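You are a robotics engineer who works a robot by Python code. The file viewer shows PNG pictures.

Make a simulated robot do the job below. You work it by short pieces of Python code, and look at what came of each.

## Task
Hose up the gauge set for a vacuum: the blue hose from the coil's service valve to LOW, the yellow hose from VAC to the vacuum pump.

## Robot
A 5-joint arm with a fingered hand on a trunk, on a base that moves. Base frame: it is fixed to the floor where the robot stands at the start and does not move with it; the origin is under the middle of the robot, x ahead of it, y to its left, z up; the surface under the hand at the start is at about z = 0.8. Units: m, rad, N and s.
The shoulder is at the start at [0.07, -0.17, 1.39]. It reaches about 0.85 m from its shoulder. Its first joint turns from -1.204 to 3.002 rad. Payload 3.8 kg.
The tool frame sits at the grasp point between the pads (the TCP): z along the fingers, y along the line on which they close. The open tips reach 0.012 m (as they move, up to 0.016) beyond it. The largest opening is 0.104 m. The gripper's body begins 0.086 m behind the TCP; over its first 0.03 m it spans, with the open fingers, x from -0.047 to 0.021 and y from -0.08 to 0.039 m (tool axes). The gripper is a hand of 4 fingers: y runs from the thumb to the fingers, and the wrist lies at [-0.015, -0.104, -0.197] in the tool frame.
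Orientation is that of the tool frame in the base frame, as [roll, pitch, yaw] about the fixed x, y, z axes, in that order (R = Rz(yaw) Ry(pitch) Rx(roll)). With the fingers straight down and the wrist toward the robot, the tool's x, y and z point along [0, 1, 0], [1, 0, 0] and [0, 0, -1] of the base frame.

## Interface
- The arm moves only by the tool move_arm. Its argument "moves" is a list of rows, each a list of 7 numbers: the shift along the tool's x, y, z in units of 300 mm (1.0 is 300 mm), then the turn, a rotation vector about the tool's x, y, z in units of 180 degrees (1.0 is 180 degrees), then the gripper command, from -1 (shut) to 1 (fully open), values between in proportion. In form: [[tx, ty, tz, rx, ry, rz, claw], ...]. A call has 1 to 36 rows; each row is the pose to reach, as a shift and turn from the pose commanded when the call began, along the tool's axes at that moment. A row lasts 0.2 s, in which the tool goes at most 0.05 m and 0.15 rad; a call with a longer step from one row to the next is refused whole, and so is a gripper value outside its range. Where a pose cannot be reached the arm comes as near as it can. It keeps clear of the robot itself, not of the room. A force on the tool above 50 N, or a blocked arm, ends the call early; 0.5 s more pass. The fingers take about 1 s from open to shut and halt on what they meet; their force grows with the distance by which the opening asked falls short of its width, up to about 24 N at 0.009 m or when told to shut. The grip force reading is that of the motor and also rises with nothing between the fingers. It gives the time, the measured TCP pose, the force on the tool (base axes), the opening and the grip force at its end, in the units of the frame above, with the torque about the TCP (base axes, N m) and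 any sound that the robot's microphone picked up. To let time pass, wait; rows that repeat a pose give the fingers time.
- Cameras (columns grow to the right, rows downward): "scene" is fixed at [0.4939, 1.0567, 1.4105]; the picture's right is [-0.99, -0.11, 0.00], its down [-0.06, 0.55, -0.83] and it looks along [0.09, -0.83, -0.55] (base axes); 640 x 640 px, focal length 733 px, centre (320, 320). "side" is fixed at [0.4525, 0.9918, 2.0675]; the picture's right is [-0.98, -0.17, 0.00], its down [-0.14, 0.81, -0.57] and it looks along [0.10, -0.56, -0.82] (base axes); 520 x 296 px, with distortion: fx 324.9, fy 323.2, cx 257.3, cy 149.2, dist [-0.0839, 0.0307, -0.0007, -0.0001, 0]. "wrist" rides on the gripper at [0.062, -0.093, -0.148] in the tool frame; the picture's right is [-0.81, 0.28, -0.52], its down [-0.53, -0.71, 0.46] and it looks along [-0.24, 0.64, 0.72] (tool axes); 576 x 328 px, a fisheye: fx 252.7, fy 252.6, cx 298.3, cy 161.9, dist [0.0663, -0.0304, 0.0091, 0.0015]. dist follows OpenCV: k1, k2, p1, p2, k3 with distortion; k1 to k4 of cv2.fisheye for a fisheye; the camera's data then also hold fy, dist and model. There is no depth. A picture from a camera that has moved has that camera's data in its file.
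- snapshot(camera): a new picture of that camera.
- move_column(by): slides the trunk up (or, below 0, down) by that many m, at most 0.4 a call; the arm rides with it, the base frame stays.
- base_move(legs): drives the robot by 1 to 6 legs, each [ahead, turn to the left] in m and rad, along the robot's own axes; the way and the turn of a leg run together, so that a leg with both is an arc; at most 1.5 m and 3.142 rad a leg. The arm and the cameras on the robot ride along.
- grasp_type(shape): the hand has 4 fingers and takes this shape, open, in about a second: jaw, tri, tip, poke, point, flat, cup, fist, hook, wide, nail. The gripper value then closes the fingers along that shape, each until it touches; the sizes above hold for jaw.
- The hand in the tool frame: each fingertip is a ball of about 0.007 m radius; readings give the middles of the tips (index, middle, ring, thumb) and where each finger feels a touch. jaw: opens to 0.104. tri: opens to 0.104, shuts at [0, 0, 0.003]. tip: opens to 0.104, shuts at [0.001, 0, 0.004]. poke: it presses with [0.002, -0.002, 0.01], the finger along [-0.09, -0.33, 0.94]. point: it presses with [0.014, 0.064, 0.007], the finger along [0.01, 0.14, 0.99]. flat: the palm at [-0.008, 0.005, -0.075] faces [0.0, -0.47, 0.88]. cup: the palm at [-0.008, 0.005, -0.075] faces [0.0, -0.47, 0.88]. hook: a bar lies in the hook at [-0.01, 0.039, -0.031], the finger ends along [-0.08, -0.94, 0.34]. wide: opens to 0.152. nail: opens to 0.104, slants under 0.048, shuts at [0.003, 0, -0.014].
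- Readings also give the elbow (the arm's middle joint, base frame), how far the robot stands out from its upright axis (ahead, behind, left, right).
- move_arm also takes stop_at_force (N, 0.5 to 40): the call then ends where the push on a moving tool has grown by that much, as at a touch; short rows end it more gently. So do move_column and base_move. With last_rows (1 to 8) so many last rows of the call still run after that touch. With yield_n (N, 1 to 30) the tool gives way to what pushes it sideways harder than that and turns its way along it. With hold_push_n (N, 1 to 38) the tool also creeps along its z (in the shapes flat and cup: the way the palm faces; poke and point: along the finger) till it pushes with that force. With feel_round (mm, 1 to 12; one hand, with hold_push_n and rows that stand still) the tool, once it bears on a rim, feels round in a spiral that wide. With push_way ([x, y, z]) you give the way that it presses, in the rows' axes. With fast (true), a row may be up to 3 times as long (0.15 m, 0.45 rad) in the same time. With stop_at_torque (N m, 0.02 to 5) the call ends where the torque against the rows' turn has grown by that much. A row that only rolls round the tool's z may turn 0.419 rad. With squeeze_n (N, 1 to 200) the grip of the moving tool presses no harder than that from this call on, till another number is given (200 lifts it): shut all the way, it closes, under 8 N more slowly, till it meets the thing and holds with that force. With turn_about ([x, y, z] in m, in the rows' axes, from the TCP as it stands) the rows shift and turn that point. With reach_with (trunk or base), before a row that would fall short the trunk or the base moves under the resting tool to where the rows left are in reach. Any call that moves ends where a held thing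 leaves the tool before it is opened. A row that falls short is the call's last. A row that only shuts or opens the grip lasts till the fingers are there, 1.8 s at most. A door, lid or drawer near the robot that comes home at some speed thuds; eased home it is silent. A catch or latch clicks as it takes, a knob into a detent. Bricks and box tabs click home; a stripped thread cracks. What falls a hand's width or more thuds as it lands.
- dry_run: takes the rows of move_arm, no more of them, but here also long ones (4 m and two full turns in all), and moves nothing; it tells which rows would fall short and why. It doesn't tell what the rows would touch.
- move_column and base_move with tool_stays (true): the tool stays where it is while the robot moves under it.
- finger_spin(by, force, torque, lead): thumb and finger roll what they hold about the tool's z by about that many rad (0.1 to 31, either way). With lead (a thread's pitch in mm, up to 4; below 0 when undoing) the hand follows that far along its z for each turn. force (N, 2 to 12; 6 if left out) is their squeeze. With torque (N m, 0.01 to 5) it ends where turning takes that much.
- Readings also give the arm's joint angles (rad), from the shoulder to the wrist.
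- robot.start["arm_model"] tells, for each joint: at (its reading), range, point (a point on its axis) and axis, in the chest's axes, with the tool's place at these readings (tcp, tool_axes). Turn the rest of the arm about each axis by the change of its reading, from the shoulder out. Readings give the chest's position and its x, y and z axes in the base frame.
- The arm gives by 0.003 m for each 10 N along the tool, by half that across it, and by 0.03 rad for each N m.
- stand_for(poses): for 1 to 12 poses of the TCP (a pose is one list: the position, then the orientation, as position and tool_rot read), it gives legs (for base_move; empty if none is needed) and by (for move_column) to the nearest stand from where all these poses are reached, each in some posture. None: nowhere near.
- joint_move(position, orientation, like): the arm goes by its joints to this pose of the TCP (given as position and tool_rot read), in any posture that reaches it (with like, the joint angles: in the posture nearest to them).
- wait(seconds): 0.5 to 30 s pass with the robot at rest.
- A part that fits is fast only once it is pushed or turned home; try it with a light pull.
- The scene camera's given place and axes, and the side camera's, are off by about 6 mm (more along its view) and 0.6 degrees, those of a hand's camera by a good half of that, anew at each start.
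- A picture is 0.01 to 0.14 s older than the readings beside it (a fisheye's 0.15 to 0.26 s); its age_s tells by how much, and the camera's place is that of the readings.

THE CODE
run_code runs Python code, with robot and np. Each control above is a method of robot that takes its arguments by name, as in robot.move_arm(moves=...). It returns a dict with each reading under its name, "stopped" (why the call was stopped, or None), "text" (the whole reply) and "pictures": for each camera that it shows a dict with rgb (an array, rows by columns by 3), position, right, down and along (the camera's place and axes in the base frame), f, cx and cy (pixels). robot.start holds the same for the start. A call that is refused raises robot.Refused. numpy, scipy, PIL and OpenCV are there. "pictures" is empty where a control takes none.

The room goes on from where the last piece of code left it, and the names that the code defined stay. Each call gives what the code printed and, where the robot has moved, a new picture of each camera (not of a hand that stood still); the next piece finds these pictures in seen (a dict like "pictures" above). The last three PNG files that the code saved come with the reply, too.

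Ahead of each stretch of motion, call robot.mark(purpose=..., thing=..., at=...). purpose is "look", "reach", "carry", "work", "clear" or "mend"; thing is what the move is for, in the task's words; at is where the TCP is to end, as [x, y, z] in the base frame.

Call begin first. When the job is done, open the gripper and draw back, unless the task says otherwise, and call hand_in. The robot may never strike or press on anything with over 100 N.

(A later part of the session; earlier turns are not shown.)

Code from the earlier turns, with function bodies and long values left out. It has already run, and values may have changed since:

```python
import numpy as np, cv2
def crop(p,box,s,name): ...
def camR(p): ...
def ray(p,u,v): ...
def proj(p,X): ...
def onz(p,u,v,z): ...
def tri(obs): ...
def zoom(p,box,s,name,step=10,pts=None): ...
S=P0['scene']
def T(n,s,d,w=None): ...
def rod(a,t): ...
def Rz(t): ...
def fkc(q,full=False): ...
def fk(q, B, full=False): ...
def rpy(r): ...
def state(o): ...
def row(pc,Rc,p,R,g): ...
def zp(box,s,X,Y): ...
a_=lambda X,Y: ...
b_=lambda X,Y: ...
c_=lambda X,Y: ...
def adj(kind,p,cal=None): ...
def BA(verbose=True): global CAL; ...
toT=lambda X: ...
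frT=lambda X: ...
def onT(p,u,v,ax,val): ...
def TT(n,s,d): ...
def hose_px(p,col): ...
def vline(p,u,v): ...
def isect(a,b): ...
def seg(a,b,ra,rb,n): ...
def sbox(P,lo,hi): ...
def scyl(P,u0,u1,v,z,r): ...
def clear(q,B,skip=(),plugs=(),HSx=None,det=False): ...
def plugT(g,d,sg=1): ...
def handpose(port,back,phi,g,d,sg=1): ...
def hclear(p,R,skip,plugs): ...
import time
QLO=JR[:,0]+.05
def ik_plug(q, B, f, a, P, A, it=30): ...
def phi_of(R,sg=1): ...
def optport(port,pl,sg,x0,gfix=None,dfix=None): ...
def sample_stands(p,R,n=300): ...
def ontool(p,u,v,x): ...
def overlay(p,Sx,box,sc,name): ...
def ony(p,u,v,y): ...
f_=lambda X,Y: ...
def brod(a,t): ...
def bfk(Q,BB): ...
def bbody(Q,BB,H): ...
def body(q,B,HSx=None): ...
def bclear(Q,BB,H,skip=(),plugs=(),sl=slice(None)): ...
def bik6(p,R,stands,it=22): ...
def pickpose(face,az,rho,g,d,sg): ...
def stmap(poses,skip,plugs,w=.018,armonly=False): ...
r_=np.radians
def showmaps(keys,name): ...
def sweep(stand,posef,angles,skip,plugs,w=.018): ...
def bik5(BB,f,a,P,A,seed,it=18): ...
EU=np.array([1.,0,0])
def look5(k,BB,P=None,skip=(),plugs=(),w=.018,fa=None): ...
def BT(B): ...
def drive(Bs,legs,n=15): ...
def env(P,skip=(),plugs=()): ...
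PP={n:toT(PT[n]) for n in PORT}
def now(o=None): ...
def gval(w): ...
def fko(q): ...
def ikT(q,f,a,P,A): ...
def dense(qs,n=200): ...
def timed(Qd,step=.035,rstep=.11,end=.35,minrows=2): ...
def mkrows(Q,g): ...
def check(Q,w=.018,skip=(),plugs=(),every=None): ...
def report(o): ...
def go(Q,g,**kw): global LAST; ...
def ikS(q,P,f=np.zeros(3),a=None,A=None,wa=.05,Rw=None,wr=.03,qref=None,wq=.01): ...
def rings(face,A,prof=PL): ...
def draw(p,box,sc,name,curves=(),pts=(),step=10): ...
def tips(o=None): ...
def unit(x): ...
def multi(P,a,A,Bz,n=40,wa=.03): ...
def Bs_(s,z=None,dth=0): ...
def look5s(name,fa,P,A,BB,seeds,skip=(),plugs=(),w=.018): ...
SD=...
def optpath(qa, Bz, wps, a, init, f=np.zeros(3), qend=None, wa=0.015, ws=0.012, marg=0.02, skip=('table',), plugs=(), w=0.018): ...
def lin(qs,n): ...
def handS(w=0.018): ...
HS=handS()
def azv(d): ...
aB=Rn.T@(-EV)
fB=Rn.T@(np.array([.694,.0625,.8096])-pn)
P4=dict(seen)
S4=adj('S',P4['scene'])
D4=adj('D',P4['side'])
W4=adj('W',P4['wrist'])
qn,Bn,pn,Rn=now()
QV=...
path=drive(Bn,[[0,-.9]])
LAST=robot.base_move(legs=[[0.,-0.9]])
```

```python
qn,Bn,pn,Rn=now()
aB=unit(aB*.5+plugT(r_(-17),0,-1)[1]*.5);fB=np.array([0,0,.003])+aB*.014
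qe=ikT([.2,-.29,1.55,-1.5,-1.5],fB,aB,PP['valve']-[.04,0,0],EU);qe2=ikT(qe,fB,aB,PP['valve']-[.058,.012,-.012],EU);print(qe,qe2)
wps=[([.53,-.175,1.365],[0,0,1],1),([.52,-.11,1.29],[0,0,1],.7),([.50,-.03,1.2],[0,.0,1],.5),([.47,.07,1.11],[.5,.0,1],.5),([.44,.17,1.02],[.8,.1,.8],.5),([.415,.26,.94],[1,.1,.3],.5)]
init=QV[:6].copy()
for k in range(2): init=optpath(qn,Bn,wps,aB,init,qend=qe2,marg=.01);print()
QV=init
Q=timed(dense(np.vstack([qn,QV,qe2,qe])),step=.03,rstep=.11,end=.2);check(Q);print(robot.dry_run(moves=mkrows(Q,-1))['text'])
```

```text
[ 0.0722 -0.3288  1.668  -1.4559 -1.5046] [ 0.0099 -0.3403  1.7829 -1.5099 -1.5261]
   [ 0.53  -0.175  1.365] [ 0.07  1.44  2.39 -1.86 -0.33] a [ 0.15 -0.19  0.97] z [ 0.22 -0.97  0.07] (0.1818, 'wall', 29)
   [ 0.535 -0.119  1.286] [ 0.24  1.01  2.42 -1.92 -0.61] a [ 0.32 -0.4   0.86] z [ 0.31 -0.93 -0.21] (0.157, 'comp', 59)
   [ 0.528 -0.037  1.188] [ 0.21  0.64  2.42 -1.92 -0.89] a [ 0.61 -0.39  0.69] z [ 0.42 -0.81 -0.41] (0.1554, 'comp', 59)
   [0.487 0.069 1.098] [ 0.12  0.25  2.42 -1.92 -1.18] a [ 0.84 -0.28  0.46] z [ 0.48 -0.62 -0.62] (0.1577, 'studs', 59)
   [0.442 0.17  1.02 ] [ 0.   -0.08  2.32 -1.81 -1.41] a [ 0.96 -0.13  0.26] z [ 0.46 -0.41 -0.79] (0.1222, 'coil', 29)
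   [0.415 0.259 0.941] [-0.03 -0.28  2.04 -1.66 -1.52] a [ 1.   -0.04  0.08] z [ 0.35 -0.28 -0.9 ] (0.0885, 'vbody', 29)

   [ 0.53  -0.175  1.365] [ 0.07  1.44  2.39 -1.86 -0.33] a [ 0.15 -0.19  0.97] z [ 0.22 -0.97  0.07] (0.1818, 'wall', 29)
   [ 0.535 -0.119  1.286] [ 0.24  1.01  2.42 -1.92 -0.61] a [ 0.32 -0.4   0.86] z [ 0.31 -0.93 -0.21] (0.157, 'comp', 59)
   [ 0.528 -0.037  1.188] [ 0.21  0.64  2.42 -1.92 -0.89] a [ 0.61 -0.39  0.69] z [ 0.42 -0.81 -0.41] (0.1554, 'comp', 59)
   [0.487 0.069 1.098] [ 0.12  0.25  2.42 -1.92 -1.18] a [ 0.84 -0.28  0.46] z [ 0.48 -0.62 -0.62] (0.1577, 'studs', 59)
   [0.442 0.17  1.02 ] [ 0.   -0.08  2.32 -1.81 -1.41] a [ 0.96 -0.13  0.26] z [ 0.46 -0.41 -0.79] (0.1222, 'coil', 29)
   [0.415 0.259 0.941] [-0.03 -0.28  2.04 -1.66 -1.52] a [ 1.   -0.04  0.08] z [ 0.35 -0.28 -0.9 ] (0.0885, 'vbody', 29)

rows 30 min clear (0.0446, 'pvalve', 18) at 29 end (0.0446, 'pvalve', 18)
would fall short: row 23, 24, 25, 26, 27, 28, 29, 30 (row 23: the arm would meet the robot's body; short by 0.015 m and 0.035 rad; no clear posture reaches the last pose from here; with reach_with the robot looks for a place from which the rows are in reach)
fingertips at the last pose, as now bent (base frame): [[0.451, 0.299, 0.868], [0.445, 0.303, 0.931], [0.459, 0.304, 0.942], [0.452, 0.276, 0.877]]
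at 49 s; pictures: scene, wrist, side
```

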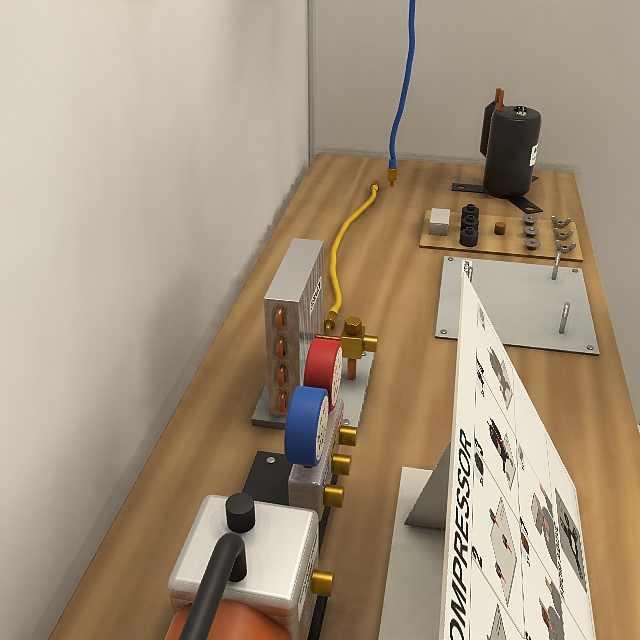

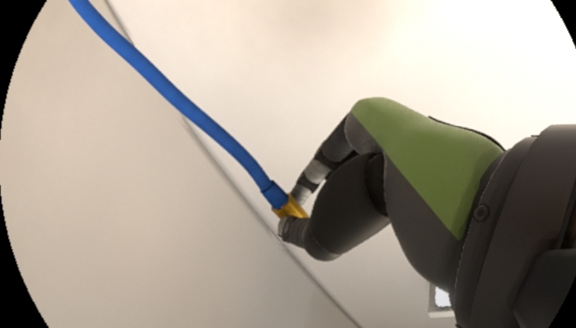

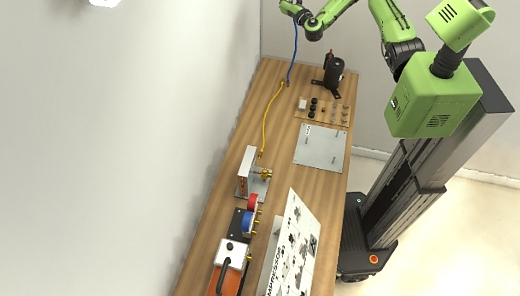

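```python
def dry(qs,n=30):
    Qd=lin([now()[0]]+list(qs),n+1)[1:];t=robot.dry_run(moves=mkrows(Qd,-1))['text']
    if t.startswith('every'): return None
    k=int(t.split('row ')[1].split(',')[0].split(' ')[0]);return np.round(Qd[k-1],2),t.split('(')[1][:60]
for q1x in (-.3,0,.2,.5):
    print(q1x,dry([[q1x,.6,2.0,-1.7,-1],[q1x,-.02,1.7,-1.5,-1],[q1x,-.2,1.7,-1.5,-1],[q1x,-.39,1.7,-1.5,-1]],36))
for dth in (.25,.3,.35):
    Bt=Bs_(0,None,dth)
    for b in (0,.04): look5s('valve',(fB,aB),PP['valve']-[b,0,0],EU,[Bt],SD[:2],('valve',))
    look5s('pickA',plugT(r_(-17),.015,-1),[.52,-.15,.81],azv(-82),[Bt],SD)
```

```text
-0.3 (array([-0.3 , -0.18,  1.7 , -1.5 , -1.  ]), "row 26: the arm would meet the robot's body; short by 0.004 ")
0 (array([ 0. , -0.2,  1.7, -1.5, -1. ]), "row 27: the arm would meet the robot's body; short by 0.013 ")
0.2 (array([ 0.2 , -0.18,  1.7 , -1.5 , -1.  ]), "row 26: the arm would meet the robot's body; short by 0.004 ")
0.5 (array([ 0.5 , -0.24,  1.7 , -1.5 , -1.  ]), "row 29: the arm would meet the robot's body; short by 0.011 ")
   valve [-0.009  0.204  1.391  0.564] [ 0.16 -0.08  1.63 -1.55 -1.25] roll -25.9 sv 0.110 [(0.0125, 'vbody', 30), (0.0515, 'cplate', 0)]
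   valve [-0.009  0.204  1.391  0.564] [ 0.04 -0.12  1.77 -1.54 -1.26] roll -22.8 sv 0.109 [(0.0495, 'vbody', 30), (0.0769, 'cplate', 0)]
   pickA [-0.009  0.204  1.391  0.564] [-0.57  0.88  1.43 -0.5   0.95] roll 0.6 sv 0.091 [(0.0323, 'tray', 21), (0.0627, 'studs', 45)]
   valve [-0.009  0.204  1.391  0.614] [ 0.15 -0.04  1.65 -1.57 -1.2 ] roll -28.0 sv 0.109 [(0.0131, 'vbody', 30), (0.0511, 'cplate', 0)]
   valve [-0.009  0.204  1.391  0.614] [ 0.04 -0.08  1.79 -1.56 -1.21] roll -24.8 sv 0.107 [(0.0496, 'vbody', 30), (0.0766, 'cplate', 0)]
   pickA [-0.009  0.204  1.391  0.614] [-0.64  0.91  1.42 -0.5   1.05] roll -0.8 sv 0.091 [(0.0334, 'tray', 21), (0.0657, 'studs', 45)]
   valve [-0.009  0.204  1.391  0.664] [ 0.14  0.01  1.66 -1.59 -1.16] roll -30.2 sv 0.106 [(0.0139, 'vbody', 30), (0.0507, 'cplate', 0)]
   valve [-0.009  0.204  1.391  0.664] [ 0.03 -0.04  1.8  -1.58 -1.16] roll -26.9 sv 0.104 [(0.0498, 'vbody', 30), (0.0763, 'cplate', 0)]
   pickA [-0.009  0.204  1.391  0.664] [-0.71  0.95  1.42 -0.49  1.14] roll -2.3 sv 0.090 [(0.0345, 'tray', 21), (0.0687, 'studs', 45)]
at 52 s; pictures: scene, wrist, side
```

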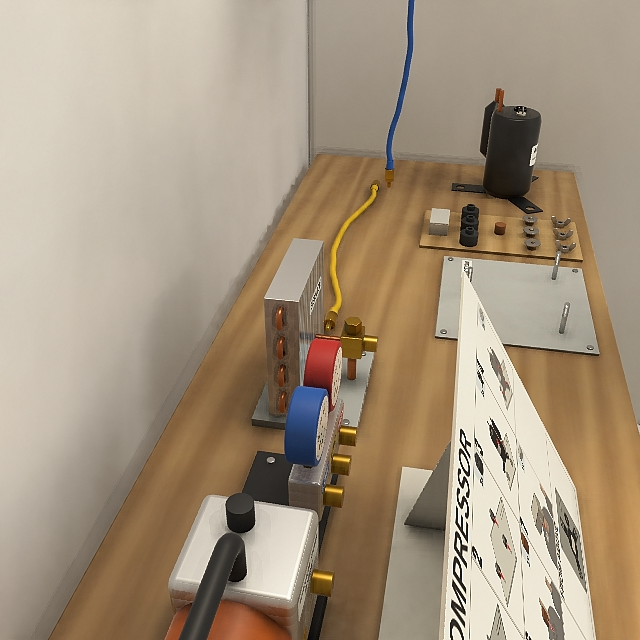

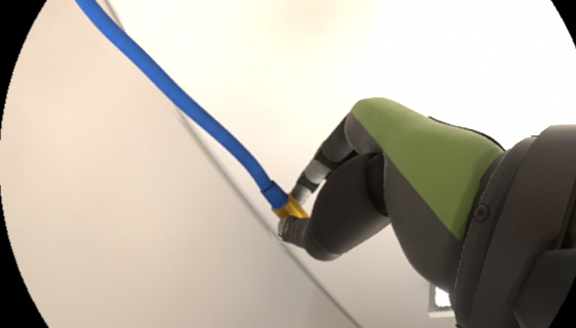

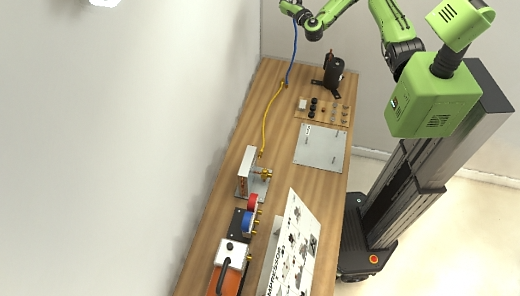

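```python
qn,Bn,pn,Rn=now();Bt=Bs_(0,None,.3)
qe,e=ik_plug([.04,-.08,1.79,-1.56,-1.21],Bt,fB,aB,PP['valve']-[.042,0,-.002],EU);print(qe,fko(qe)[0])
wps=[([.53,-.175,1.365],[0,0,1],1),([.52,-.11,1.28],[0,0,1],.7),([.495,-.03,1.17],[0,.0,1],.5),([.465,.06,1.06],[.5,-.1,1],.5),([.44,.14,.95],[1,-.3,.4],.5)]
QV=optpath(qn,Bn,wps,aB,QV[:5],qend=qe,marg=.01)
Q=timed(dense(np.vstack([qn,QV,qe])),step=.03,rstep=.11,end=.2);check(Q)
print(min(clear(qe,b,(),(),HS,True)[0] for b in drive(Bn,[[0,.3]])))
o=go(Q,-1)
```

```text
[ 0.0308 -0.0853  1.7981 -1.5643 -1.2072] [0.4411 0.1894 0.875 ]
   [ 0.53  -0.175  1.365] [ 0.07  1.45  2.39 -1.86 -0.33] a [ 0.15 -0.19  0.97] z [ 0.22 -0.97  0.07] (0.1818, 'wall', 14)
   [ 0.533 -0.118  1.276] [ 0.22  1.    2.42 -1.92 -0.6 ] a [ 0.33 -0.41  0.85] z [ 0.3  -0.93 -0.23] (0.1541, 'comp', 59)
   [ 0.513 -0.035  1.161] [ 0.15  0.62  2.42 -1.92 -0.83] a [ 0.62 -0.44  0.65] z [ 0.37 -0.81 -0.46] (0.1514, 'comp', 59)
   [0.468 0.059 1.059] [ 0.01  0.27  2.4  -1.83 -1.02] a [ 0.82 -0.39  0.42] z [ 0.39 -0.63 -0.67] (0.1563, 'studs', 59)
   [0.44  0.139 0.951] [-0.04  0.01  2.12 -1.69 -1.14] a [ 0.92 -0.36  0.15] z [ 0.24 -0.51 -0.83] (0.0911, 'studs', 0)
rows 27 min clear (0.0455, 'studs', 18) at 26 end (0.0455, 'studs', 18)
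(0.0213, 'pvalve', 29)
stopped: stopped in row 20: the held thing left the tool; the commanded pose is now the measured one | TCP_T [0.4616 0.0711 1.045 ] F_T [ 0.7814  0.2635 -1.1   ] M_T [-0.0307  0.0076  0.    ] w 0.0 gf 1.1
fingertips: [[0.0005, 0.01, 0.0047], [-0.009, -0.0036, -0.048], [-0.0246, -0.0065, -0.0565], [-0.0002, -0.0073, 0.0031]]
joint angles: [-0.007, 0.222, 0.0, 2.382, 0.0, -1.81, -1.049]
joints allow a turn about the tool's z of: [0.0, 0.0]
heard: thud
stopped in row 20: the held thing left the tool; the commanded pose is now the measured one
err mm [  20.4742 -118.2881  170.0095] rot deg [ -7.2554 -21.1392  -7.2485]
at 56 s; pictures: scene, wrist, side
```

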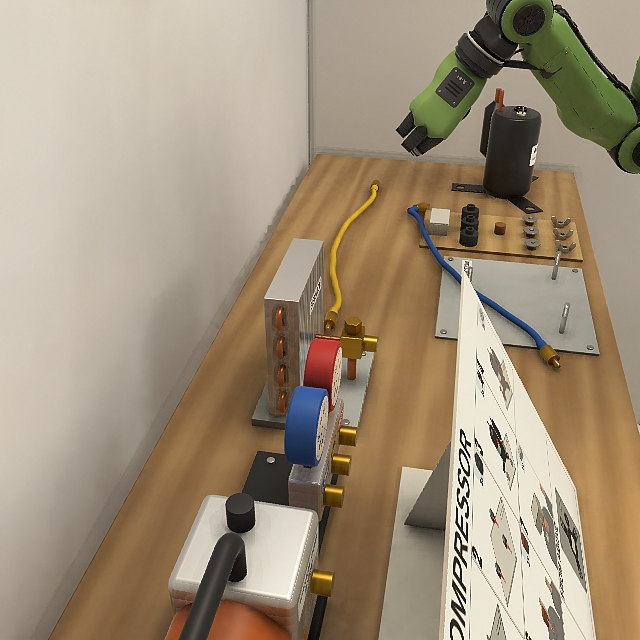

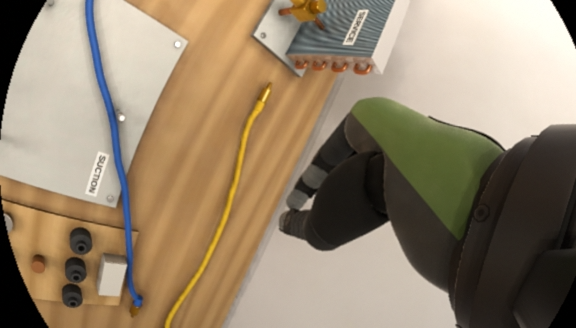

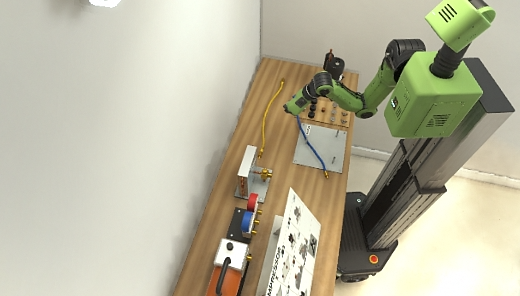

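```python
P5={k:robot.snapshot(camera=k)['pictures'][k] for k in ('scene','side','wrist')}
S5=adj('S',P5['scene']);D5=adj('D',P5['side']);W5=adj('W',P5['wrist'])
zoom(S5,(395,170,615,385),5,'a.png')
zoom(W5,(0,0,330,328),4,'b.png',step=20)
zoom(S5,(525,325,580,380),16,'c.png',step=5)
d=np.abs(P5['scene']['rgb'].astype(int)-S['rgb'].astype(int)).sum(2)
print('tray items change',[int(d[y0:y1,x0:x1].mean()) for x0,y0,x1,y1 in [(432,212,448,234),(460,204,478,246),(494,222,505,234),(522,214,540,250),(551,214,576,252),(325,185,380,330)]])
```

```text
tray items change [24, 7, 8, 17, 16, 16]
at 56 s; pictures: a.png, b.png, c.png
```

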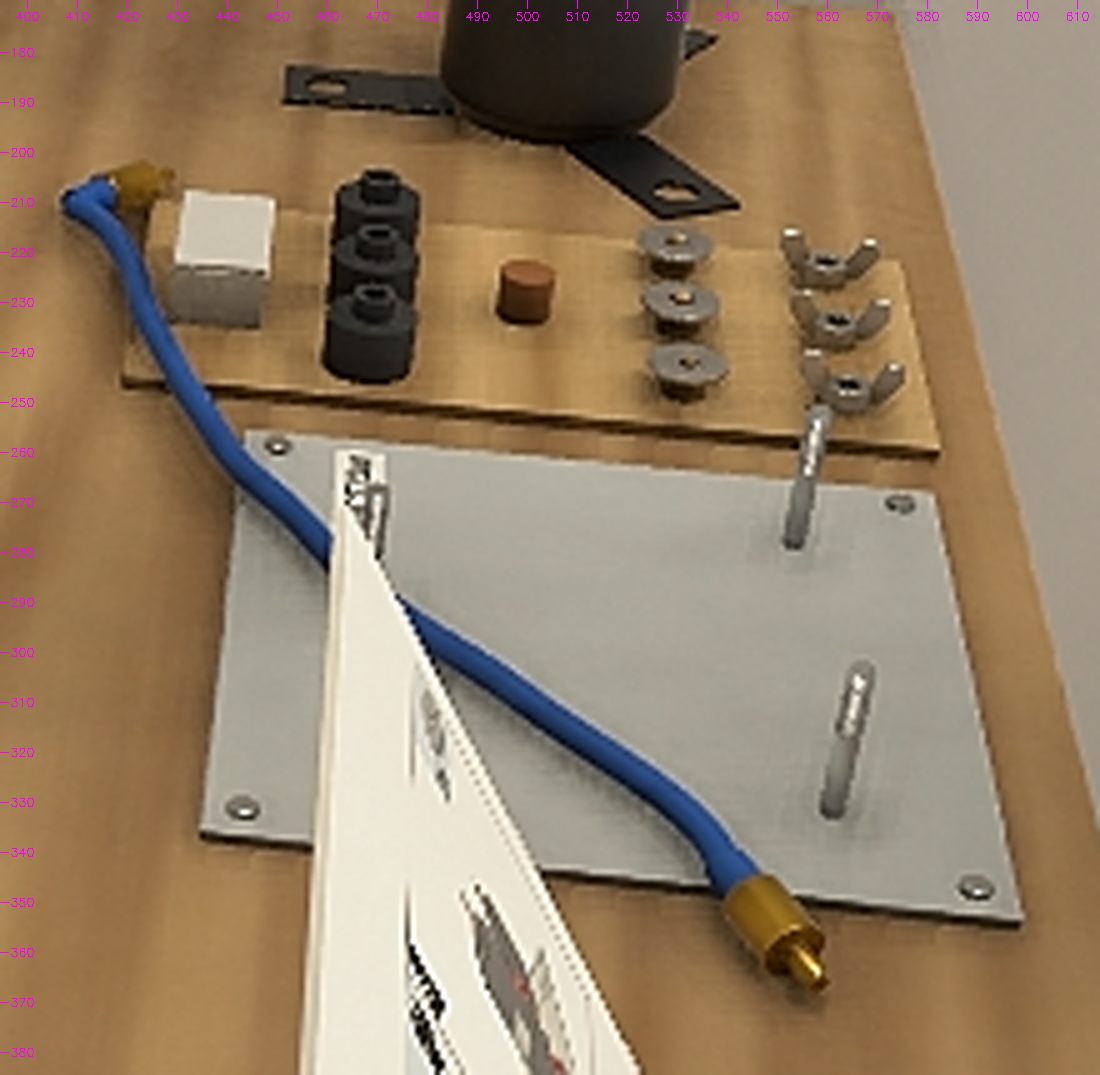

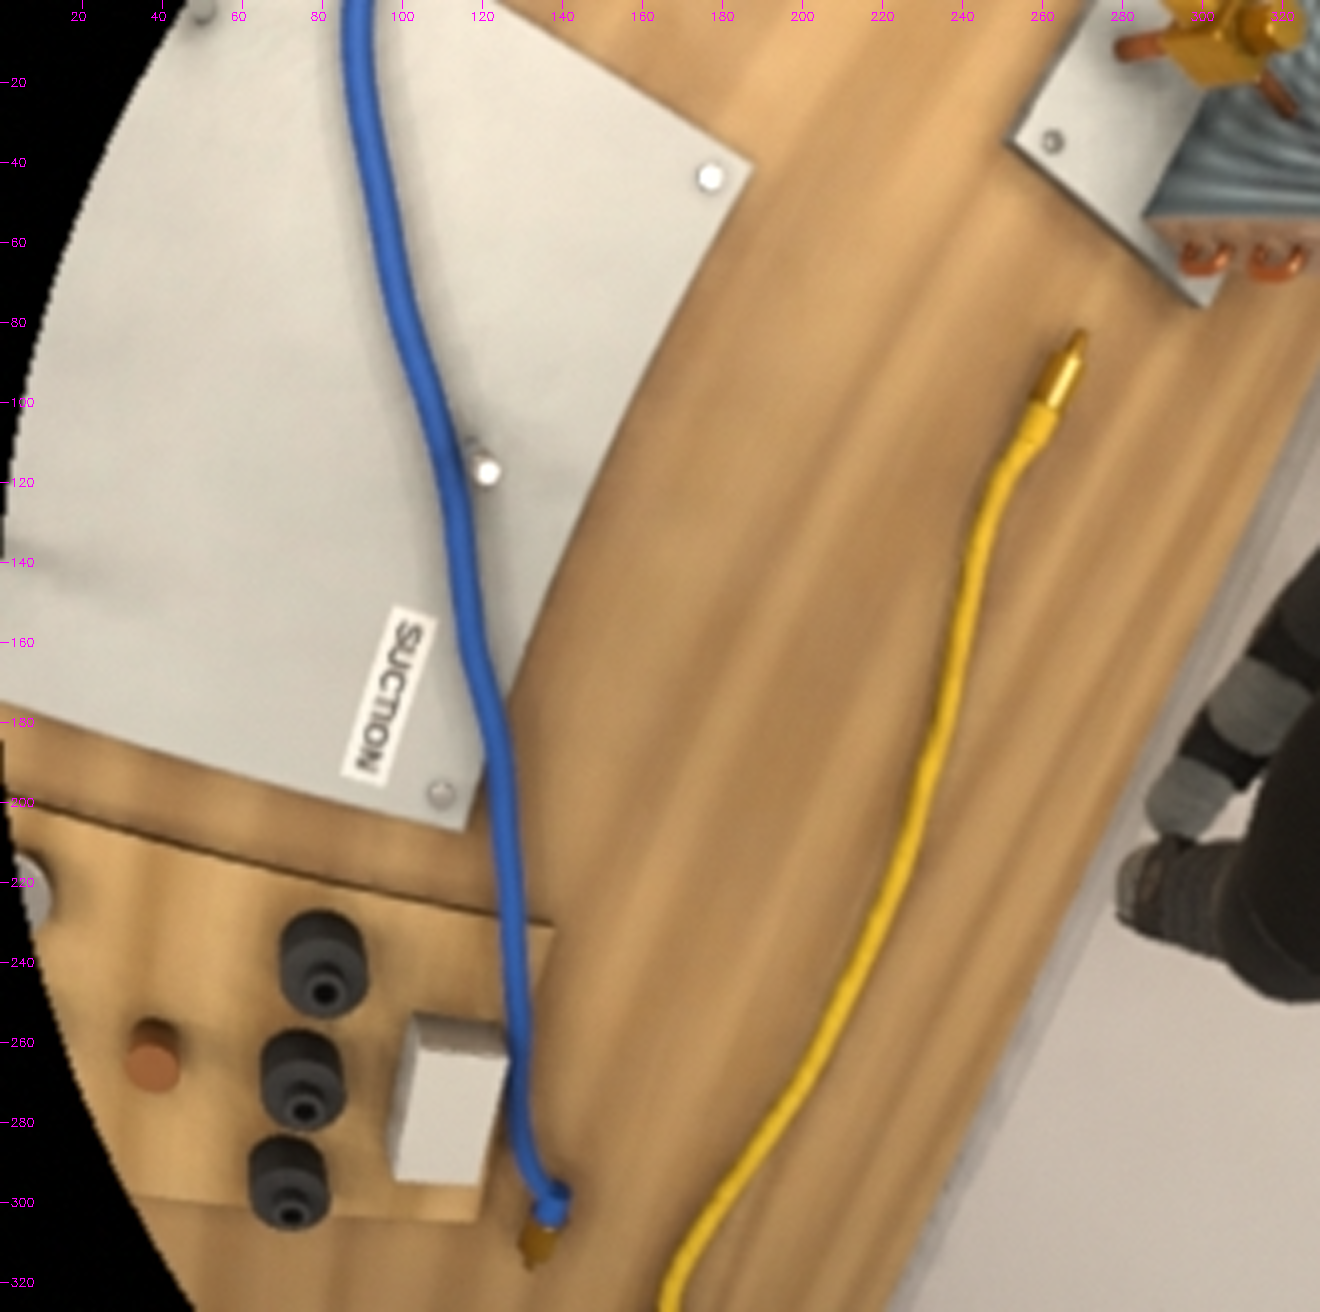

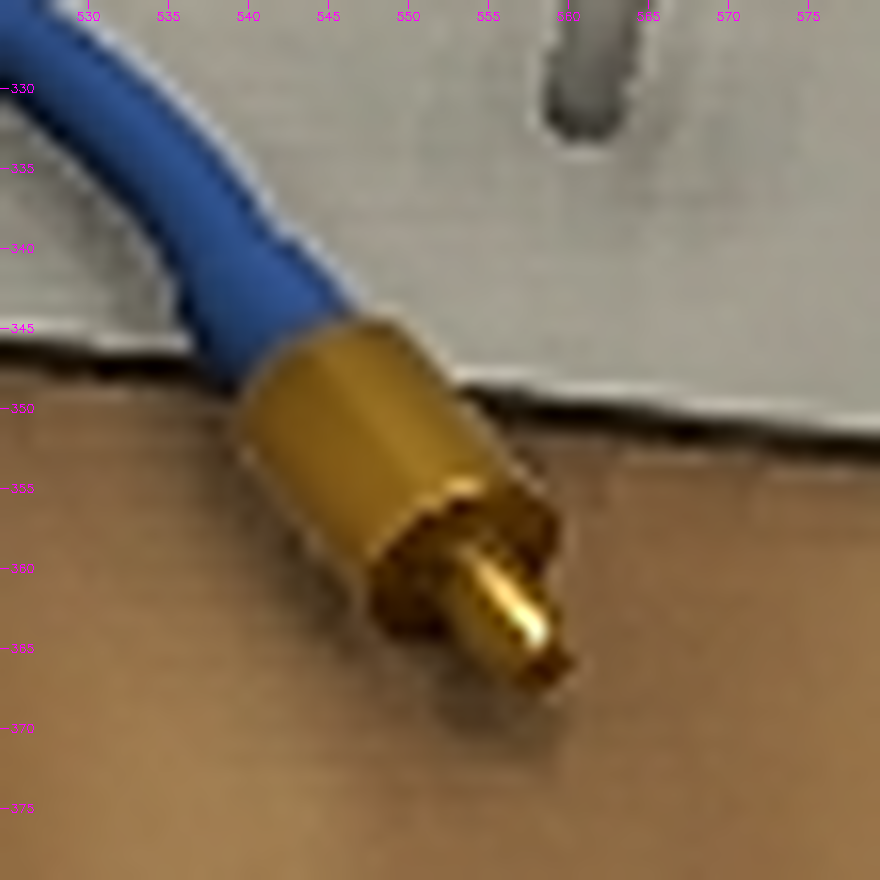

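```python
pts=[onT(S5,*x,2,.8096) for x in [(558.6,366.3),(553.3,359.6),(544.8,349.3),(539.3,342.6)]];print('B',pts,np.degrees(np.arctan2(*(pts[0]-pts[3])[[1,0]])))
print('A',[onT(W5,*x,2,.8096) for x in [(132,315.5),(133,312),(135.5,304.5),(138,298)]],[onT(S5,*x,2,.8096) for x in [(428,204.5),(424,205.3),(416,207.5),(410,209.5)]])
print('studs',[onT(S5,*x,2,.805) for x in [(561,331.5),(553.3,277.5)]],onT(W5,117.5,111,2,.805),toT(tri([(S5,567,303),(D5,333.3,156.8)])[0]))
pp_,RR_=fk(np.array([-0.735,1.009,1.141,-0.501,1.593]),np.array([-.01,.205,1.39,1.216]));pp_=np.array([0.6949,0.081,0.8288])
for n,uv,x in [('PIP',(242.5,252),.006),('DIP',(246,262),.002),('tip',(251,266.5),0)]:
    o_,d_=ray(S5,*uv);o_=RR_.T@(toT(o_)-pp_);d_=RR_.T@toT(d_);print(n,o_+d_*(x-o_[0])/d_[0])
```

```text
B [array([0.2414, 0.2407, 0.8096]), array([0.2474, 0.2263, 0.8096]), array([0.2575, 0.2035, 0.8096]), array([0.2642, 0.1882, 0.8096])] 113.42424936819147
A [array([ 0.4854, -0.2536,  0.8096]), array([ 0.4857, -0.2446,  0.8096]), array([ 0.4868, -0.2259,  0.8096]), array([ 0.4883, -0.2103,  0.8096])] [array([ 0.4528, -0.2527,  0.8096]), array([ 0.4602, -0.2475,  0.8096]), array([ 0.4747, -0.2342,  0.8096]), array([ 0.4853, -0.2227,  0.8096])]
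studs [array([0.2303, 0.146 , 0.805 ]), array([ 0.2304, -0.0148,  0.805 ])] [0.3699 0.074  0.805 ] [0.2334 0.154  0.8591]
PIP [ 0.006   0.0349 -0.0345]
DIP [ 0.002   0.0296 -0.0083]
tip [0.     0.0216 0.0035]
at 56 s; pictures: none, as the robot has not moved
```

```python
def handS(w=0.018):
    h=w/2+.006
    ip=[.011,.022+.55*h,-.036];idp=[.0095,h+.008,-.009];mp=[-.012,.034+.55*h,-.04];mdp=[-.0095,h+.014,-.009];tm=[0,-.012-.52*h,-.054]
    L=[seg([.009,h,.003],idp,.007,.0075,2),seg(idp,ip,.0075,.008,4)[1:],seg(ip,[.012,.03,-.083],.009,.011,4),
       seg([-.009,h,.003],mdp,.007,.0075,2),seg(mdp,mp,.0075,.008,4)[1:],seg(mp,[-.012,.03,-.083],.009,.011,4),
       seg([0,-h,.002],tm,.008,.010,5),seg(tm,[0,-.028,-.09],.013,.016,4),
       seg([-.035,.025,-.08],[-.033,.03,-.035],.011,.008,3),seg([-.028,.002,-.036],[-.025,-.0075,-.055],.008,.008,2),
       seg([.006,.02,-.09],[.0,-.055,-.13],.016,.021,5),seg([-.031,.02,-.09],[-.027,-.055,-.13],.016,.02,5),
       seg([-.015,-.06,-.138],[-.015,-.085,-.171],.031,.031,3),
       [[.065,-.101,-.157,.021]],seg([.02,-.08,-.16],[.06,-.11,-.17],.008,.008,3)]
    return np.vstack(L)
HS=handS();QLO[1]=-.15
def search(port,g,d,sg,plugs,U,V,T_,Z,seeds,phirg):
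    G=np.array([[u,v,z,t] for u in U for v in V for t in T_ for z in Z]);f,a=plugT(r_(g),d,sg);out=[]
    G=G[(G[:,0]-.06*np.cos(G[:,3])+.14*np.abs(np.sin(G[:,3])))<.148-.04]
    for sd in seeds:
        Q,ok,roll,sv=bik5(G,f,a,PP[port],EU,sd,16);ok&=(roll>phirg[0])&(roll<phirg[1])&(Q[:,2]>.3)
        Gk=G[ok];Qk=Q[ok]
        if not len(Gk): continue
        Q2,ok2,roll2,sv2=bik5(Gk,f,a,PP[port]-[.018,0,0],EU,sd,18)
        c=np.minimum(bclear(Qk,Gk,HS,(port,),plugs),bclear(Q2,Gk,HS,(port,),plugs))
        for i in np.where(ok2)[0]: out.append((c[i],Gk[i],Qk[i],roll[ok][i],roll2[i],min(sv[ok][i],sv2[i])))
    return out
t=time.time()
RL=search('LOW',3,.018,1,(),np.arange(-.25,.11,.04),np.arange(.1,1.1,.04),np.arange(-.2,1.21,.1),[1.36,1.42,1.48],[[.6,.2,.8,-1.3,1.8]],(-5,35))
print(len(RL),time.time()-t)
for vlo in np.arange(.1,1.1,.1):
    L=sorted([x for x in RL if vlo<=x[1][1]<vlo+.1 and x[5]>.03],key=lambda x:-x[0])
    for x in L[:2]: print(round(x[0],4),np.round(x[1],2),np.round(x[2],2),'phi %.0f %.0f sv %.3f'%x[3:],clear(x[2],x[1],('LOW',),(),HS,True)[0])
```

```text
2072 2.3037915229797363
0.0025 [-0.01  0.14  1.36  1.2 ] [ 0.85  0.16  0.59 -1.73  2.61] phi 20 20 sv 0.032 (0.0025, 'pVAC', 2)
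0.0017 [-0.05  0.18  1.36  1.2 ] [ 0.84  0.24  0.57 -1.75  2.54] phi 16 16 sv 0.036 (0.0039, 'pVAC', 2)
0.0049 [-0.01  0.22  1.42  1.2 ] [ 0.64  0.2   0.73 -1.76  2.59] phi 14 14 sv 0.043 (0.0049, 'pVAC', 2)
0.0044 [-0.01  0.26  1.48  1.2 ] [ 0.62  0.22  0.53 -1.56  2.59] phi 12 13 sv 0.032 (0.0054, 'pVAC', 2)
0.0051 [-0.01  0.34  1.48  1.1 ] [ 0.37  0.21  0.96 -1.73  2.53] phi 12 13 sv 0.062 (0.0054, 'pVAC', 2)
0.0044 [-0.09  0.38  1.48  1.  ] [ 0.54  0.27  0.66 -1.54  2.37] phi 15 15 sv 0.047 (0.0044, 'pVAC', 2)
0.0053 [-0.13  0.42  1.48  1.  ] [ 0.63  0.34  0.44 -1.43  2.29] phi 13 12 sv 0.031 (0.0053, 'pVAC', 2)
0.0045 [-0.13  0.46  1.48  0.9 ] [ 0.54  0.32  0.63 -1.48  2.24] phi 15 14 sv 0.046 (0.0045, 'pVAC', 2)
0.0043 [-0.17  0.58  1.48  0.8 ] [ 0.56  0.41  0.52 -1.38  2.08] phi 13 11 sv 0.038 (0.0054, 'pVAC', 2)
0.0038 [-0.17  0.54  1.48  0.9 ] [ 0.59  0.43  0.43 -1.37  2.14] phi 11 9 sv 0.030 (0.0062, 'pVAC', 1)
0.0044 [-0.17  0.62  1.48  0.7 ] [ 0.56  0.39  0.56 -1.36  2.  ] phi 15 14 sv 0.040 (0.0044, 'pVAC', 2)
0.0034 [-0.17  0.66  1.48  0.6 ] [ 0.58  0.36  0.53 -1.31  1.91] phi 17 16 sv 0.036 (0.0034, 'pVAC', 2)
0.0044 [-0.17  0.7   1.48  0.6 ] [ 0.54  0.41  0.55 -1.32  1.89] phi 15 13 sv 0.039 (0.0044, 'pVAC', 2)
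0.0034 [-0.13  0.78  1.48  0.4 ] [ 0.45  0.36  0.76 -1.36  1.76] phi 17 16 sv 0.058 (0.0034, 'pVAC', 2)
0.0032 [-0.13  0.86  1.48  0.3 ] [ 0.58  0.39  0.52 -1.2   1.61] phi 18 16 sv 0.032 (0.0032, 'pVAC', 2)
0.0028 [-0.13  0.82  1.48  0.4 ] [ 0.44  0.41  0.73 -1.33  1.74] phi 15 14 sv 0.054 (0.0044, 'pVAC', 2)
0.0039 [-0.09  0.94  1.48  0.2 ] [ 0.51  0.42  0.62 -1.2   1.53] phi 16 14 sv 0.041 (0.0039, 'pVAC', 2)
0.0036 [-0.05  0.98  1.48  0.1 ] [ 0.44  0.41  0.73 -1.22  1.46] phi 16 15 sv 0.052 (0.0039, 'pVAC', 2)
0.0045 [-0.05  1.02  1.48  0.1 ] [ 0.52  0.46  0.56 -1.11  1.41] phi 15 13 sv 0.033 (0.0045, 'pVAC', 2)
0.0045 [-0.01  1.06  1.48  0.  ] [ 0.49  0.45  0.61 -1.11  1.33] phi 15 13 sv 0.038 (0.0045, 'pVAC', 2)
at 56 s; pictures: none, as the robot has not moved
```

```python
qn,Bn,pn,Rn=now()
faceB=np.array([.2474,.2263,.8096]);AB=azv(113.4);fB,aB=plugT(r_(2),.016,1)
for L_,th in ((0,.8),(-.1,.8),(-.15,.8),(-.2,.8),(-.15,.6),(-.2,.6),(-.25,.8),(-.15,1.0),(-.2,1.0)):
    b=drive(Bn,[[L_,th]])[-1];BB=np.array([[b[0],b[1],z,b[3]] for z in (1.39,1.48)])
    for sd in ([-.3,.2,1.8,-1.2,1.5],):
        Q,ok,roll,sv=bik5(BB,fB,aB,faceB,AB,sd,40)
        for i in range(2):
            if ok[i]: print(L_,th,np.round(BB[i],3),np.round(Q[i],2),'yz %.3f sv %.3f'%(fk(Q[i],BB[i])[1][2,1],sv[i]),clear(Q[i],BB[i],('table','studs'),(),HS,True)[0])
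            else: print(L_,th,np.round(BB[i],3),'--')
```

```text
0 0.8 [-0.009  0.202  1.39   1.115] [-0.83  0.28  2.11 -1.15  0.91] yz -0.415 sv 0.080 (0.1529, 'tray', 75)
0 0.8 [-0.009  0.202  1.48   1.115] [-0.68  0.2   1.73 -0.94  0.83] yz -0.442 sv 0.087 (0.1529, 'tray', 75)
-0.1 0.8 [-0.083  0.138  1.39   1.115] [-0.62  0.35  2.03 -1.2   0.92] yz -0.310 sv 0.082 (0.1784, 'cplate', 14)
-0.1 0.8 [-0.083  0.138  1.48   1.115] [-0.49  0.26  1.64 -0.97  0.83] yz -0.356 sv 0.090 (0.1768, 'cplate', 14)
-0.15 0.8 [-0.12   0.107  1.39   1.115] [-0.51  0.37  1.96 -1.2   0.91] yz -0.260 sv 0.083 (0.1803, 'cplate', 14)
-0.15 0.8 [-0.12   0.107  1.48   1.115] [-0.39  0.28  1.57 -0.97  0.82] yz -0.315 sv 0.091 (0.1782, 'cplate', 14)
-0.2 0.8 [-0.156  0.075  1.39   1.115] [-0.4   0.38  1.87 -1.19  0.89] yz -0.214 sv 0.085 (0.1822, 'cplate', 14)
-0.2 0.8 [-0.156  0.075  1.48   1.115] [-0.28  0.3   1.47 -0.95  0.81] yz -0.277 sv 0.091 (0.1797, 'cplate', 14)
-0.15 0.6 [-0.13   0.117  1.39   0.915] [-0.34  0.23  1.89 -1.27  0.6 ] yz -0.295 sv 0.066 (0.179, 'cplate', 14)
-0.15 0.6 [-0.13   0.117  1.48   0.915] [-0.24  0.18  1.5  -1.03  0.55] yz -0.351 sv 0.070 (0.177, 'cplate', 14)
-0.2 0.6 [-0.17   0.089  1.39   0.915] [-0.22  0.25  1.79 -1.25  0.58] yz -0.254 sv 0.066 (0.1805, 'cplate', 14)
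-0.2 0.6 [-0.17   0.089  1.48   0.915] [-0.12  0.19  1.38 -1.    0.54] yz -0.316 sv 0.069 (0.1782, 'cplate', 14)
-0.25 0.8 [-0.193  0.043  1.39   1.115] [-0.28  0.39  1.77 -1.17  0.86] yz -0.173 sv 0.086 (0.1839, 'cplate', 14)
-0.25 0.8 [-0.193  0.043  1.48   1.115] [-0.16  0.31  1.36 -0.92  0.78] yz -0.243 sv 0.091 (0.181, 'cplate', 14)
-0.15 1.0 [-0.108  0.098  1.39   1.315] [-0.68  0.49  2.   -1.15  1.23] yz -0.256 sv 0.091 (0.1774, 'tray', 73)
-0.15 1.0 [-0.108  0.098  1.48   1.315] [-0.53  0.36  1.61 -0.93  1.1 ] yz -0.307 sv 0.103 (0.1774, 'tray', 73)
-0.2 1.0 [-0.141  0.063  1.39   1.315] [-0.57  0.51  1.93 -1.16  1.21] yz -0.204 sv 0.092 (0.1762, 'comp', 59)
-0.2 1.0 [-0.141  0.063  1.48   1.315] [-0.43  0.38  1.53 -0.93  1.08] yz -0.265 sv 0.104 (0.1801, 'cplate', 14)
at 56 s; pictures: none, as the robot has not moved
```

```python
C_=[(L_,th,z) for L_ in np.arange(-.35,.01,.05) for th in np.arange(-.4,1.3,.1) for z in (1.2,1.25,1.3,1.39,1.48)]
BB=np.array([np.r_[drive(Bn,[[L_,th]],6)[-1][:2],z,Bn[3]+th] for L_,th,z in C_])
for az in (113.4,121):
  print('az',az)
  Q,ok,roll,sv=bik5(BB,fB,aB,faceB,azv(az),[-.3,.3,1.8,-1.2,.8],40)
  R=bfk(Q,BB)[1];yz=R[:,2,1];ok&=(yz>-.11)&(yz<-.03)&(sv>.025)
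  for i in np.where(ok)[0][:400]:
    if C_[i][2]>1.29 or C_[i][0]>-.16: print(np.round(C_[i],2),np.round(BB[i],3),np.round(Q[i],2),'yz %.3f sv %.3f'%(yz[i],sv[i]))
```

```text
az 113.4
[-0.35  0.6   1.3 ] [-0.291  0.003  1.3    0.915] [ 0.11  0.31  1.7  -1.33  0.53] yz -0.087 sv 0.060
[-0.35  0.7   1.3 ] [-0.279 -0.009  1.3    1.015] [ 0.01  0.39  1.77 -1.32  0.68] yz -0.047 sv 0.070
[-0.35  0.9   1.39] [-0.254 -0.032  1.39   1.215] [-0.12  0.46  1.55 -1.09  0.93] yz -0.095 sv 0.093
[-0.35  1.    1.39] [-0.24  -0.042  1.39   1.315] [-0.21  0.52  1.6  -1.1   1.08] yz -0.082 sv 0.098
[-0.35  1.1   1.39] [-0.226 -0.051  1.39   1.415] [-0.31  0.58  1.65 -1.11  1.24] yz -0.072 sv 0.100
[-0.35  1.2   1.39] [-0.211 -0.059  1.39   1.515] [-0.42  0.64  1.69 -1.12  1.41] yz -0.064 sv 0.100
[-0.3  0.6  1.3] [-0.251  0.032  1.3    0.915] [-0.02  0.31  1.86 -1.39  0.57] yz -0.107 sv 0.061
[-0.3  0.7  1.3] [-0.241  0.021  1.3    1.015] [-0.12  0.4   1.92 -1.37  0.73] yz -0.072 sv 0.070
[-0.3  0.8  1.3] [-0.23   0.011  1.3    1.115] [-0.22  0.49  1.97 -1.36  0.9 ] yz -0.048 sv 0.077
[-0.3  0.9  1.3] [-0.219  0.001  1.3    1.215] [-0.32  0.59  2.02 -1.35  1.08] yz -0.031 sv 0.079
[-0.3   1.1   1.39] [-0.195 -0.015  1.39   1.415] [-0.44  0.59  1.77 -1.13  1.3 ] yz -0.109 sv 0.098
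[-0.3   1.2   1.39] [-0.182 -0.022  1.39   1.515] [-0.54  0.64  1.8  -1.13  1.46] yz -0.106 sv 0.097
[-0.25  0.7   1.3 ] [-0.202  0.051  1.3    1.015] [-0.24  0.41  2.05 -1.41  0.77] yz -0.105 sv 0.069
[-0.25  0.8   1.3 ] [-0.193  0.043  1.3    1.115] [-0.34  0.5   2.1  -1.39  0.95] yz -0.085 sv 0.074
[-0.25  0.9   1.3 ] [-0.184  0.035  1.3    1.215] [-0.45  0.6   2.13 -1.38  1.14] yz -0.073 sv 0.076
[-0.25  1.    1.3 ] [-0.174  0.028  1.3    1.315] [-0.56  0.69  2.16 -1.37  1.34] yz -0.066 sv 0.073
[-0.25  1.1   1.3 ] [-0.164  0.021  1.3    1.415] [-0.68  0.79  2.19 -1.37  1.55] yz -0.064 sv 0.068
[-0.25  1.2   1.3 ] [-0.153  0.016  1.3    1.515] [-0.81  0.87  2.21 -1.36  1.76] yz -0.066 sv 0.061
az 121
[-0.35  0.5   1.39] [-0.302  0.017  1.39   0.815] [ 0.16  0.19  1.33 -0.93  0.29] yz -0.051 sv 0.039
[-0.35  0.6   1.39] [-0.291  0.003  1.39   0.915] [ 0.09  0.26  1.4  -0.93  0.41] yz -0.042 sv 0.053
[-0.35  0.7   1.39] [-0.279 -0.009  1.39   1.015] [ 0.01  0.33  1.46 -0.95  0.55] yz -0.038 sv 0.067
[-0.35  0.8   1.39] [-0.267 -0.021  1.39   1.115] [-0.07  0.4   1.51 -0.96  0.69] yz -0.037 sv 0.078
[-0.35  0.9   1.39] [-0.254 -0.032  1.39   1.215] [-0.16  0.47  1.56 -0.98  0.84] yz -0.037 sv 0.087
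[-0.35  1.    1.39] [-0.24  -0.042  1.39   1.315] [-0.25  0.54  1.61 -0.99  1.  ] yz -0.039 sv 0.093
[-0.35  1.1   1.39] [-0.226 -0.051  1.39   1.415] [-0.35  0.6   1.65 -1.    1.16] yz -0.043 sv 0.097
[-0.35  1.2   1.39] [-0.211 -0.059  1.39   1.515] [-0.45  0.66  1.69 -1.01  1.33] yz -0.047 sv 0.097
[-0.3   0.5   1.39] [-0.26   0.043  1.39   0.815] [ 0.03  0.19  1.5  -1.01  0.31] yz -0.091 sv 0.040
[-0.3   0.6   1.39] [-0.251  0.032  1.39   0.915] [-0.04  0.26  1.56 -1.01  0.44] yz -0.079 sv 0.055
[-0.3   0.7   1.39] [-0.241  0.021  1.39   1.015] [-0.12  0.33  1.61 -1.01  0.58] yz -0.074 sv 0.068
[-0.3   0.8   1.39] [-0.23   0.011  1.39   1.115] [-0.2   0.41  1.66 -1.02  0.73] yz -0.074 sv 0.079
[-0.3   0.9   1.39] [-0.219  0.001  1.39   1.215] [-0.28  0.48  1.7  -1.02  0.89] yz -0.076 sv 0.087
[-0.3   1.    1.39] [-0.207 -0.007  1.39   1.315] [-0.37  0.54  1.73 -1.03  1.05] yz -0.081 sv 0.092
[-0.3   1.1   1.39] [-0.195 -0.015  1.39   1.415] [-0.47  0.61  1.77 -1.03  1.21] yz -0.087 sv 0.094
[-0.3   1.2   1.39] [-0.182 -0.022  1.39   1.515] [-0.57  0.66  1.79 -1.04  1.38] yz -0.095 sv 0.094
[-0.25  0.4   1.3 ] [-0.226  0.08   1.3    0.715] [-0.05  0.14  1.92 -1.33  0.21] yz -0.085 sv 0.025
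[-0.25  0.5   1.3 ] [-0.218  0.07   1.3    0.815] [-0.14  0.24  1.98 -1.28  0.36] yz -0.044 sv 0.041
[-0.25  0.6   1.3 ] [-0.211  0.06   1.3    0.915] [-0.22  0.33  2.03 -1.26  0.53] yz -0.031 sv 0.054
[-0.25  0.9   1.3 ] [-0.184  0.035  1.3    1.215] [-0.5   0.64  2.14 -1.26  1.08] yz -0.035 sv 0.071
[-0.25  1.    1.3 ] [-0.174  0.028  1.3    1.315] [-0.61  0.74  2.16 -1.26  1.29] yz -0.044 sv 0.069
[-0.25  1.1   1.3 ] [-0.164  0.021  1.3    1.415] [-0.73  0.84  2.19 -1.25  1.51] yz -0.056 sv 0.063
[-0.25  1.2   1.3 ] [-0.153  0.016  1.3    1.515] [-0.86  0.95  2.21 -1.24  1.73] yz -0.073 sv 0.054
[-0.2  0.5  1.3] [-0.177  0.096  1.3    0.815] [-0.24  0.23  2.1  -1.35  0.37] yz -0.102 sv 0.040
[-0.2  0.6  1.3] [-0.17   0.089  1.3    0.915] [-0.33  0.33  2.14 -1.32  0.55] yz -0.085 sv 0.053
[-0.2  0.7  1.3] [-0.164  0.081  1.3    1.015] [-0.42  0.43  2.17 -1.3   0.73] yz -0.082 sv 0.062
[-0.2  0.8  1.3] [-0.157  0.075  1.3    1.115] [-0.51  0.53  2.2  -1.29  0.92] yz -0.085 sv 0.067
[-0.2  0.9  1.3] [-0.149  0.068  1.3    1.215] [-0.61  0.64  2.23 -1.28  1.12] yz -0.094 sv 0.067
[-0.2  1.   1.3] [-0.141  0.063  1.3    1.315] [-0.73  0.74  2.25 -1.27  1.33] yz -0.107 sv 0.064
[-0.15  0.6   1.25] [-0.13   0.117  1.25   0.915] [-0.45  0.37  2.4  -1.48  0.6 ] yz -0.092 sv 0.047
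[-0.15  0.7   1.25] [-0.125  0.112  1.25   1.015] [-0.55  0.5   2.43 -1.45  0.82] yz -0.090 sv 0.053
[-0.15  0.8   1.25] [-0.12   0.107  1.25   1.115] [-0.66  0.63  2.46 -1.43  1.05] yz -0.098 sv 0.053
at 56 s; pictures: none, as the robot has not moved
```

```python
path=drive(Bn,[[-.28,.7]]);print(min(clear(qn,b,(),(),HS,True)[0] for b in path),fk(qn,path[-1])[0])
robot.mark(purpose='mend',thing='blue hose',at=list(map(float,frT([.254,.212,.813]))))
LAST=robot.base_move(legs=[[-.28,.7]]);report(LAST);Bn=now()[1];print(Bn)
for z in (1.28,1.3,1.32,1.34):
    b=Bn.copy();b[2]=z;q,e=ik_plug([-.12,.4,1.92,-1.37,.73],b,fB,aB,faceB,AB);print(z,np.round(q,2),fk(q,b)[1][2,1])
```

```text
(0.1551, 'studs', 59) [0.2194 0.2365 1.0456]
stopped: None | TCP_T [0.2208 0.2388 1.0454] F_T [0.6416 0.7539 0.    ] M_T [0.0498 0.004  0.    ] w 0.0 gf 23.8
fingertips: [[0.0028, 0.005, 0.0036], [-0.0083, -0.0034, -0.0574], [-0.025, -0.0044, -0.0671], [-0.0032, -0.0015, 0.0011]]
joint angles: [-0.007, 0.222, 0.0, 2.382, 0.0, -1.808, -1.049]
[-0.2245  0.0371  1.3902  1.0091]
1.28 [-0.18  0.42  2.05 -1.43  0.76] -0.06038935078702064
1.3 [-0.18  0.4   1.98 -1.38  0.75] -0.08259965762849765
1.32 [-0.17  0.39  1.91 -1.33  0.73] -0.10377923901356664
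1.34 [-0.16  0.37  1.84 -1.29  0.72] -0.12396479622012149
at 59 s; pictures: scene, wrist, side
```

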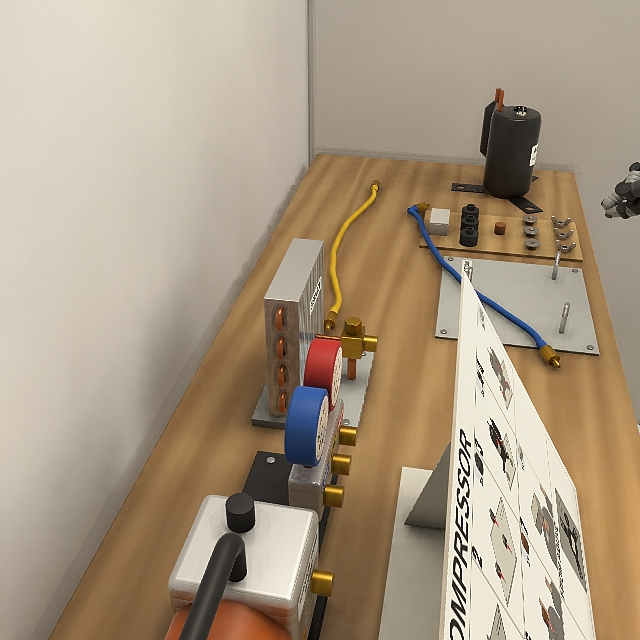

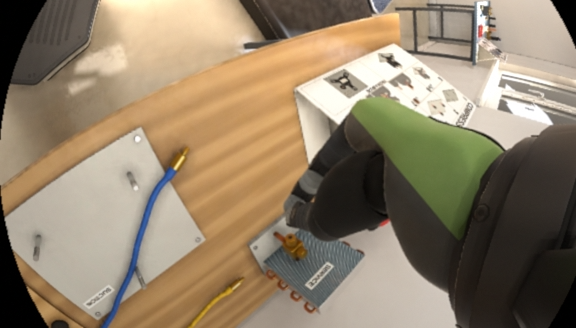

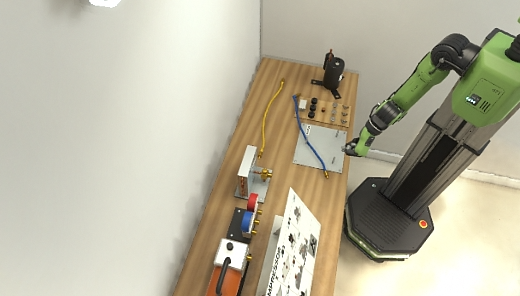

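```python
P6=dict(seen);O6=LAST
LAST=robot.move_column(by=-0.10);LAST=robot.grasp_type(shape='tri');report(LAST)
qn,Bn,pn,Rn=now();fB,aB=plugT(r_(2),.0165,1)
qg=ikT([-.18,.41,2.0,-1.4,.75],fB,aB,faceB,AB);qpre=ikT(qg,fB,aB,faceB+[0,0,.028],AB);qv=ikS(qpre,fko(qg)[0]+[0,0,.075],qref=.8*qpre+.2*qn)
print(fko(qg)[1])
Q=timed(dense([qn,qv,qpre]),step=.03,rstep=.125);ws=np.interp(np.arange(len(Q)),[0,len(Q)*.6],[.102,.031]);check(Q,ws,skip=('studs',))
stud=np.array([.2303,.146,.856]);print(min((np.linalg.norm(body(q,Bn,handS(w_))[0][:,:3]-stud,axis=1)-body(q,Bn,handS(w_))[0][:,3]).min() for q,w_ in zip(Q,ws)))
o=go(Q,[gval(x) for x in ws])
P7={k:robot.snapshot(camera=k)['pictures'][k] for k in ('scene','wrist')};W3=adj('W',P7['wrist'])
draw(W3,(210,150,350,290),7,'a.png',rings(faceB,AB),tips())
draw(adj('S',P7['scene']),(500,270,620,380),8,'b.png',rings(faceB,AB),tips())
```

```text
stopped: None | TCP_T [0.2199 0.238  0.9456] F_T [-0.5224  0.2589  0.1   ] M_T [ 0.0231 -0.0383  0.    ] w 0.0949 gf 0.0
fingertips: [[0.0081, 0.0517, 0.0046], [-0.0089, 0.0536, 0.0037], [-0.0253, -0.007, -0.0566], [-0.0001, -0.0546, 0.0032]]
joint angles: [-0.009, 0.222, 0.0, 2.381, 0.0, -1.808, -1.049]
[[-0.3991  0.9155 -0.0503]
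 [ 0.9162  0.3962 -0.0598]
 [-0.0348 -0.07   -0.9969]]
rows 16 min clear (0.0278, 'table', 0) at 15 end (0.0278, 'table', 0)
0.046704724020851233
stopped: None | TCP_T [0.254  0.2119 0.8397] F_T [ 0.7653  0.4629 -0.2   ] M_T [-0.0191 -0.0116 -0.01  ] w 0.0314 gf 0.1
fingertips: [[0.0075, 0.0235, 0.0039], [-0.0085, 0.0229, 0.0041], [-0.0259, -0.0076, -0.0554], [-0.0002, -0.0241, 0.0028]]
joint angles: [-0.18, 0.445, 0.0, 2.1, 0.0, -1.461, 0.773]
joints allow a turn about the tool's z of: [0.0, 0.0]
err mm [ 0.0123  0.557  -0.896 ] rot deg [ 0.203  -0.0533 -0.124 ]
at 67 s; pictures: scene, wrist, side, a.png, b.png
```

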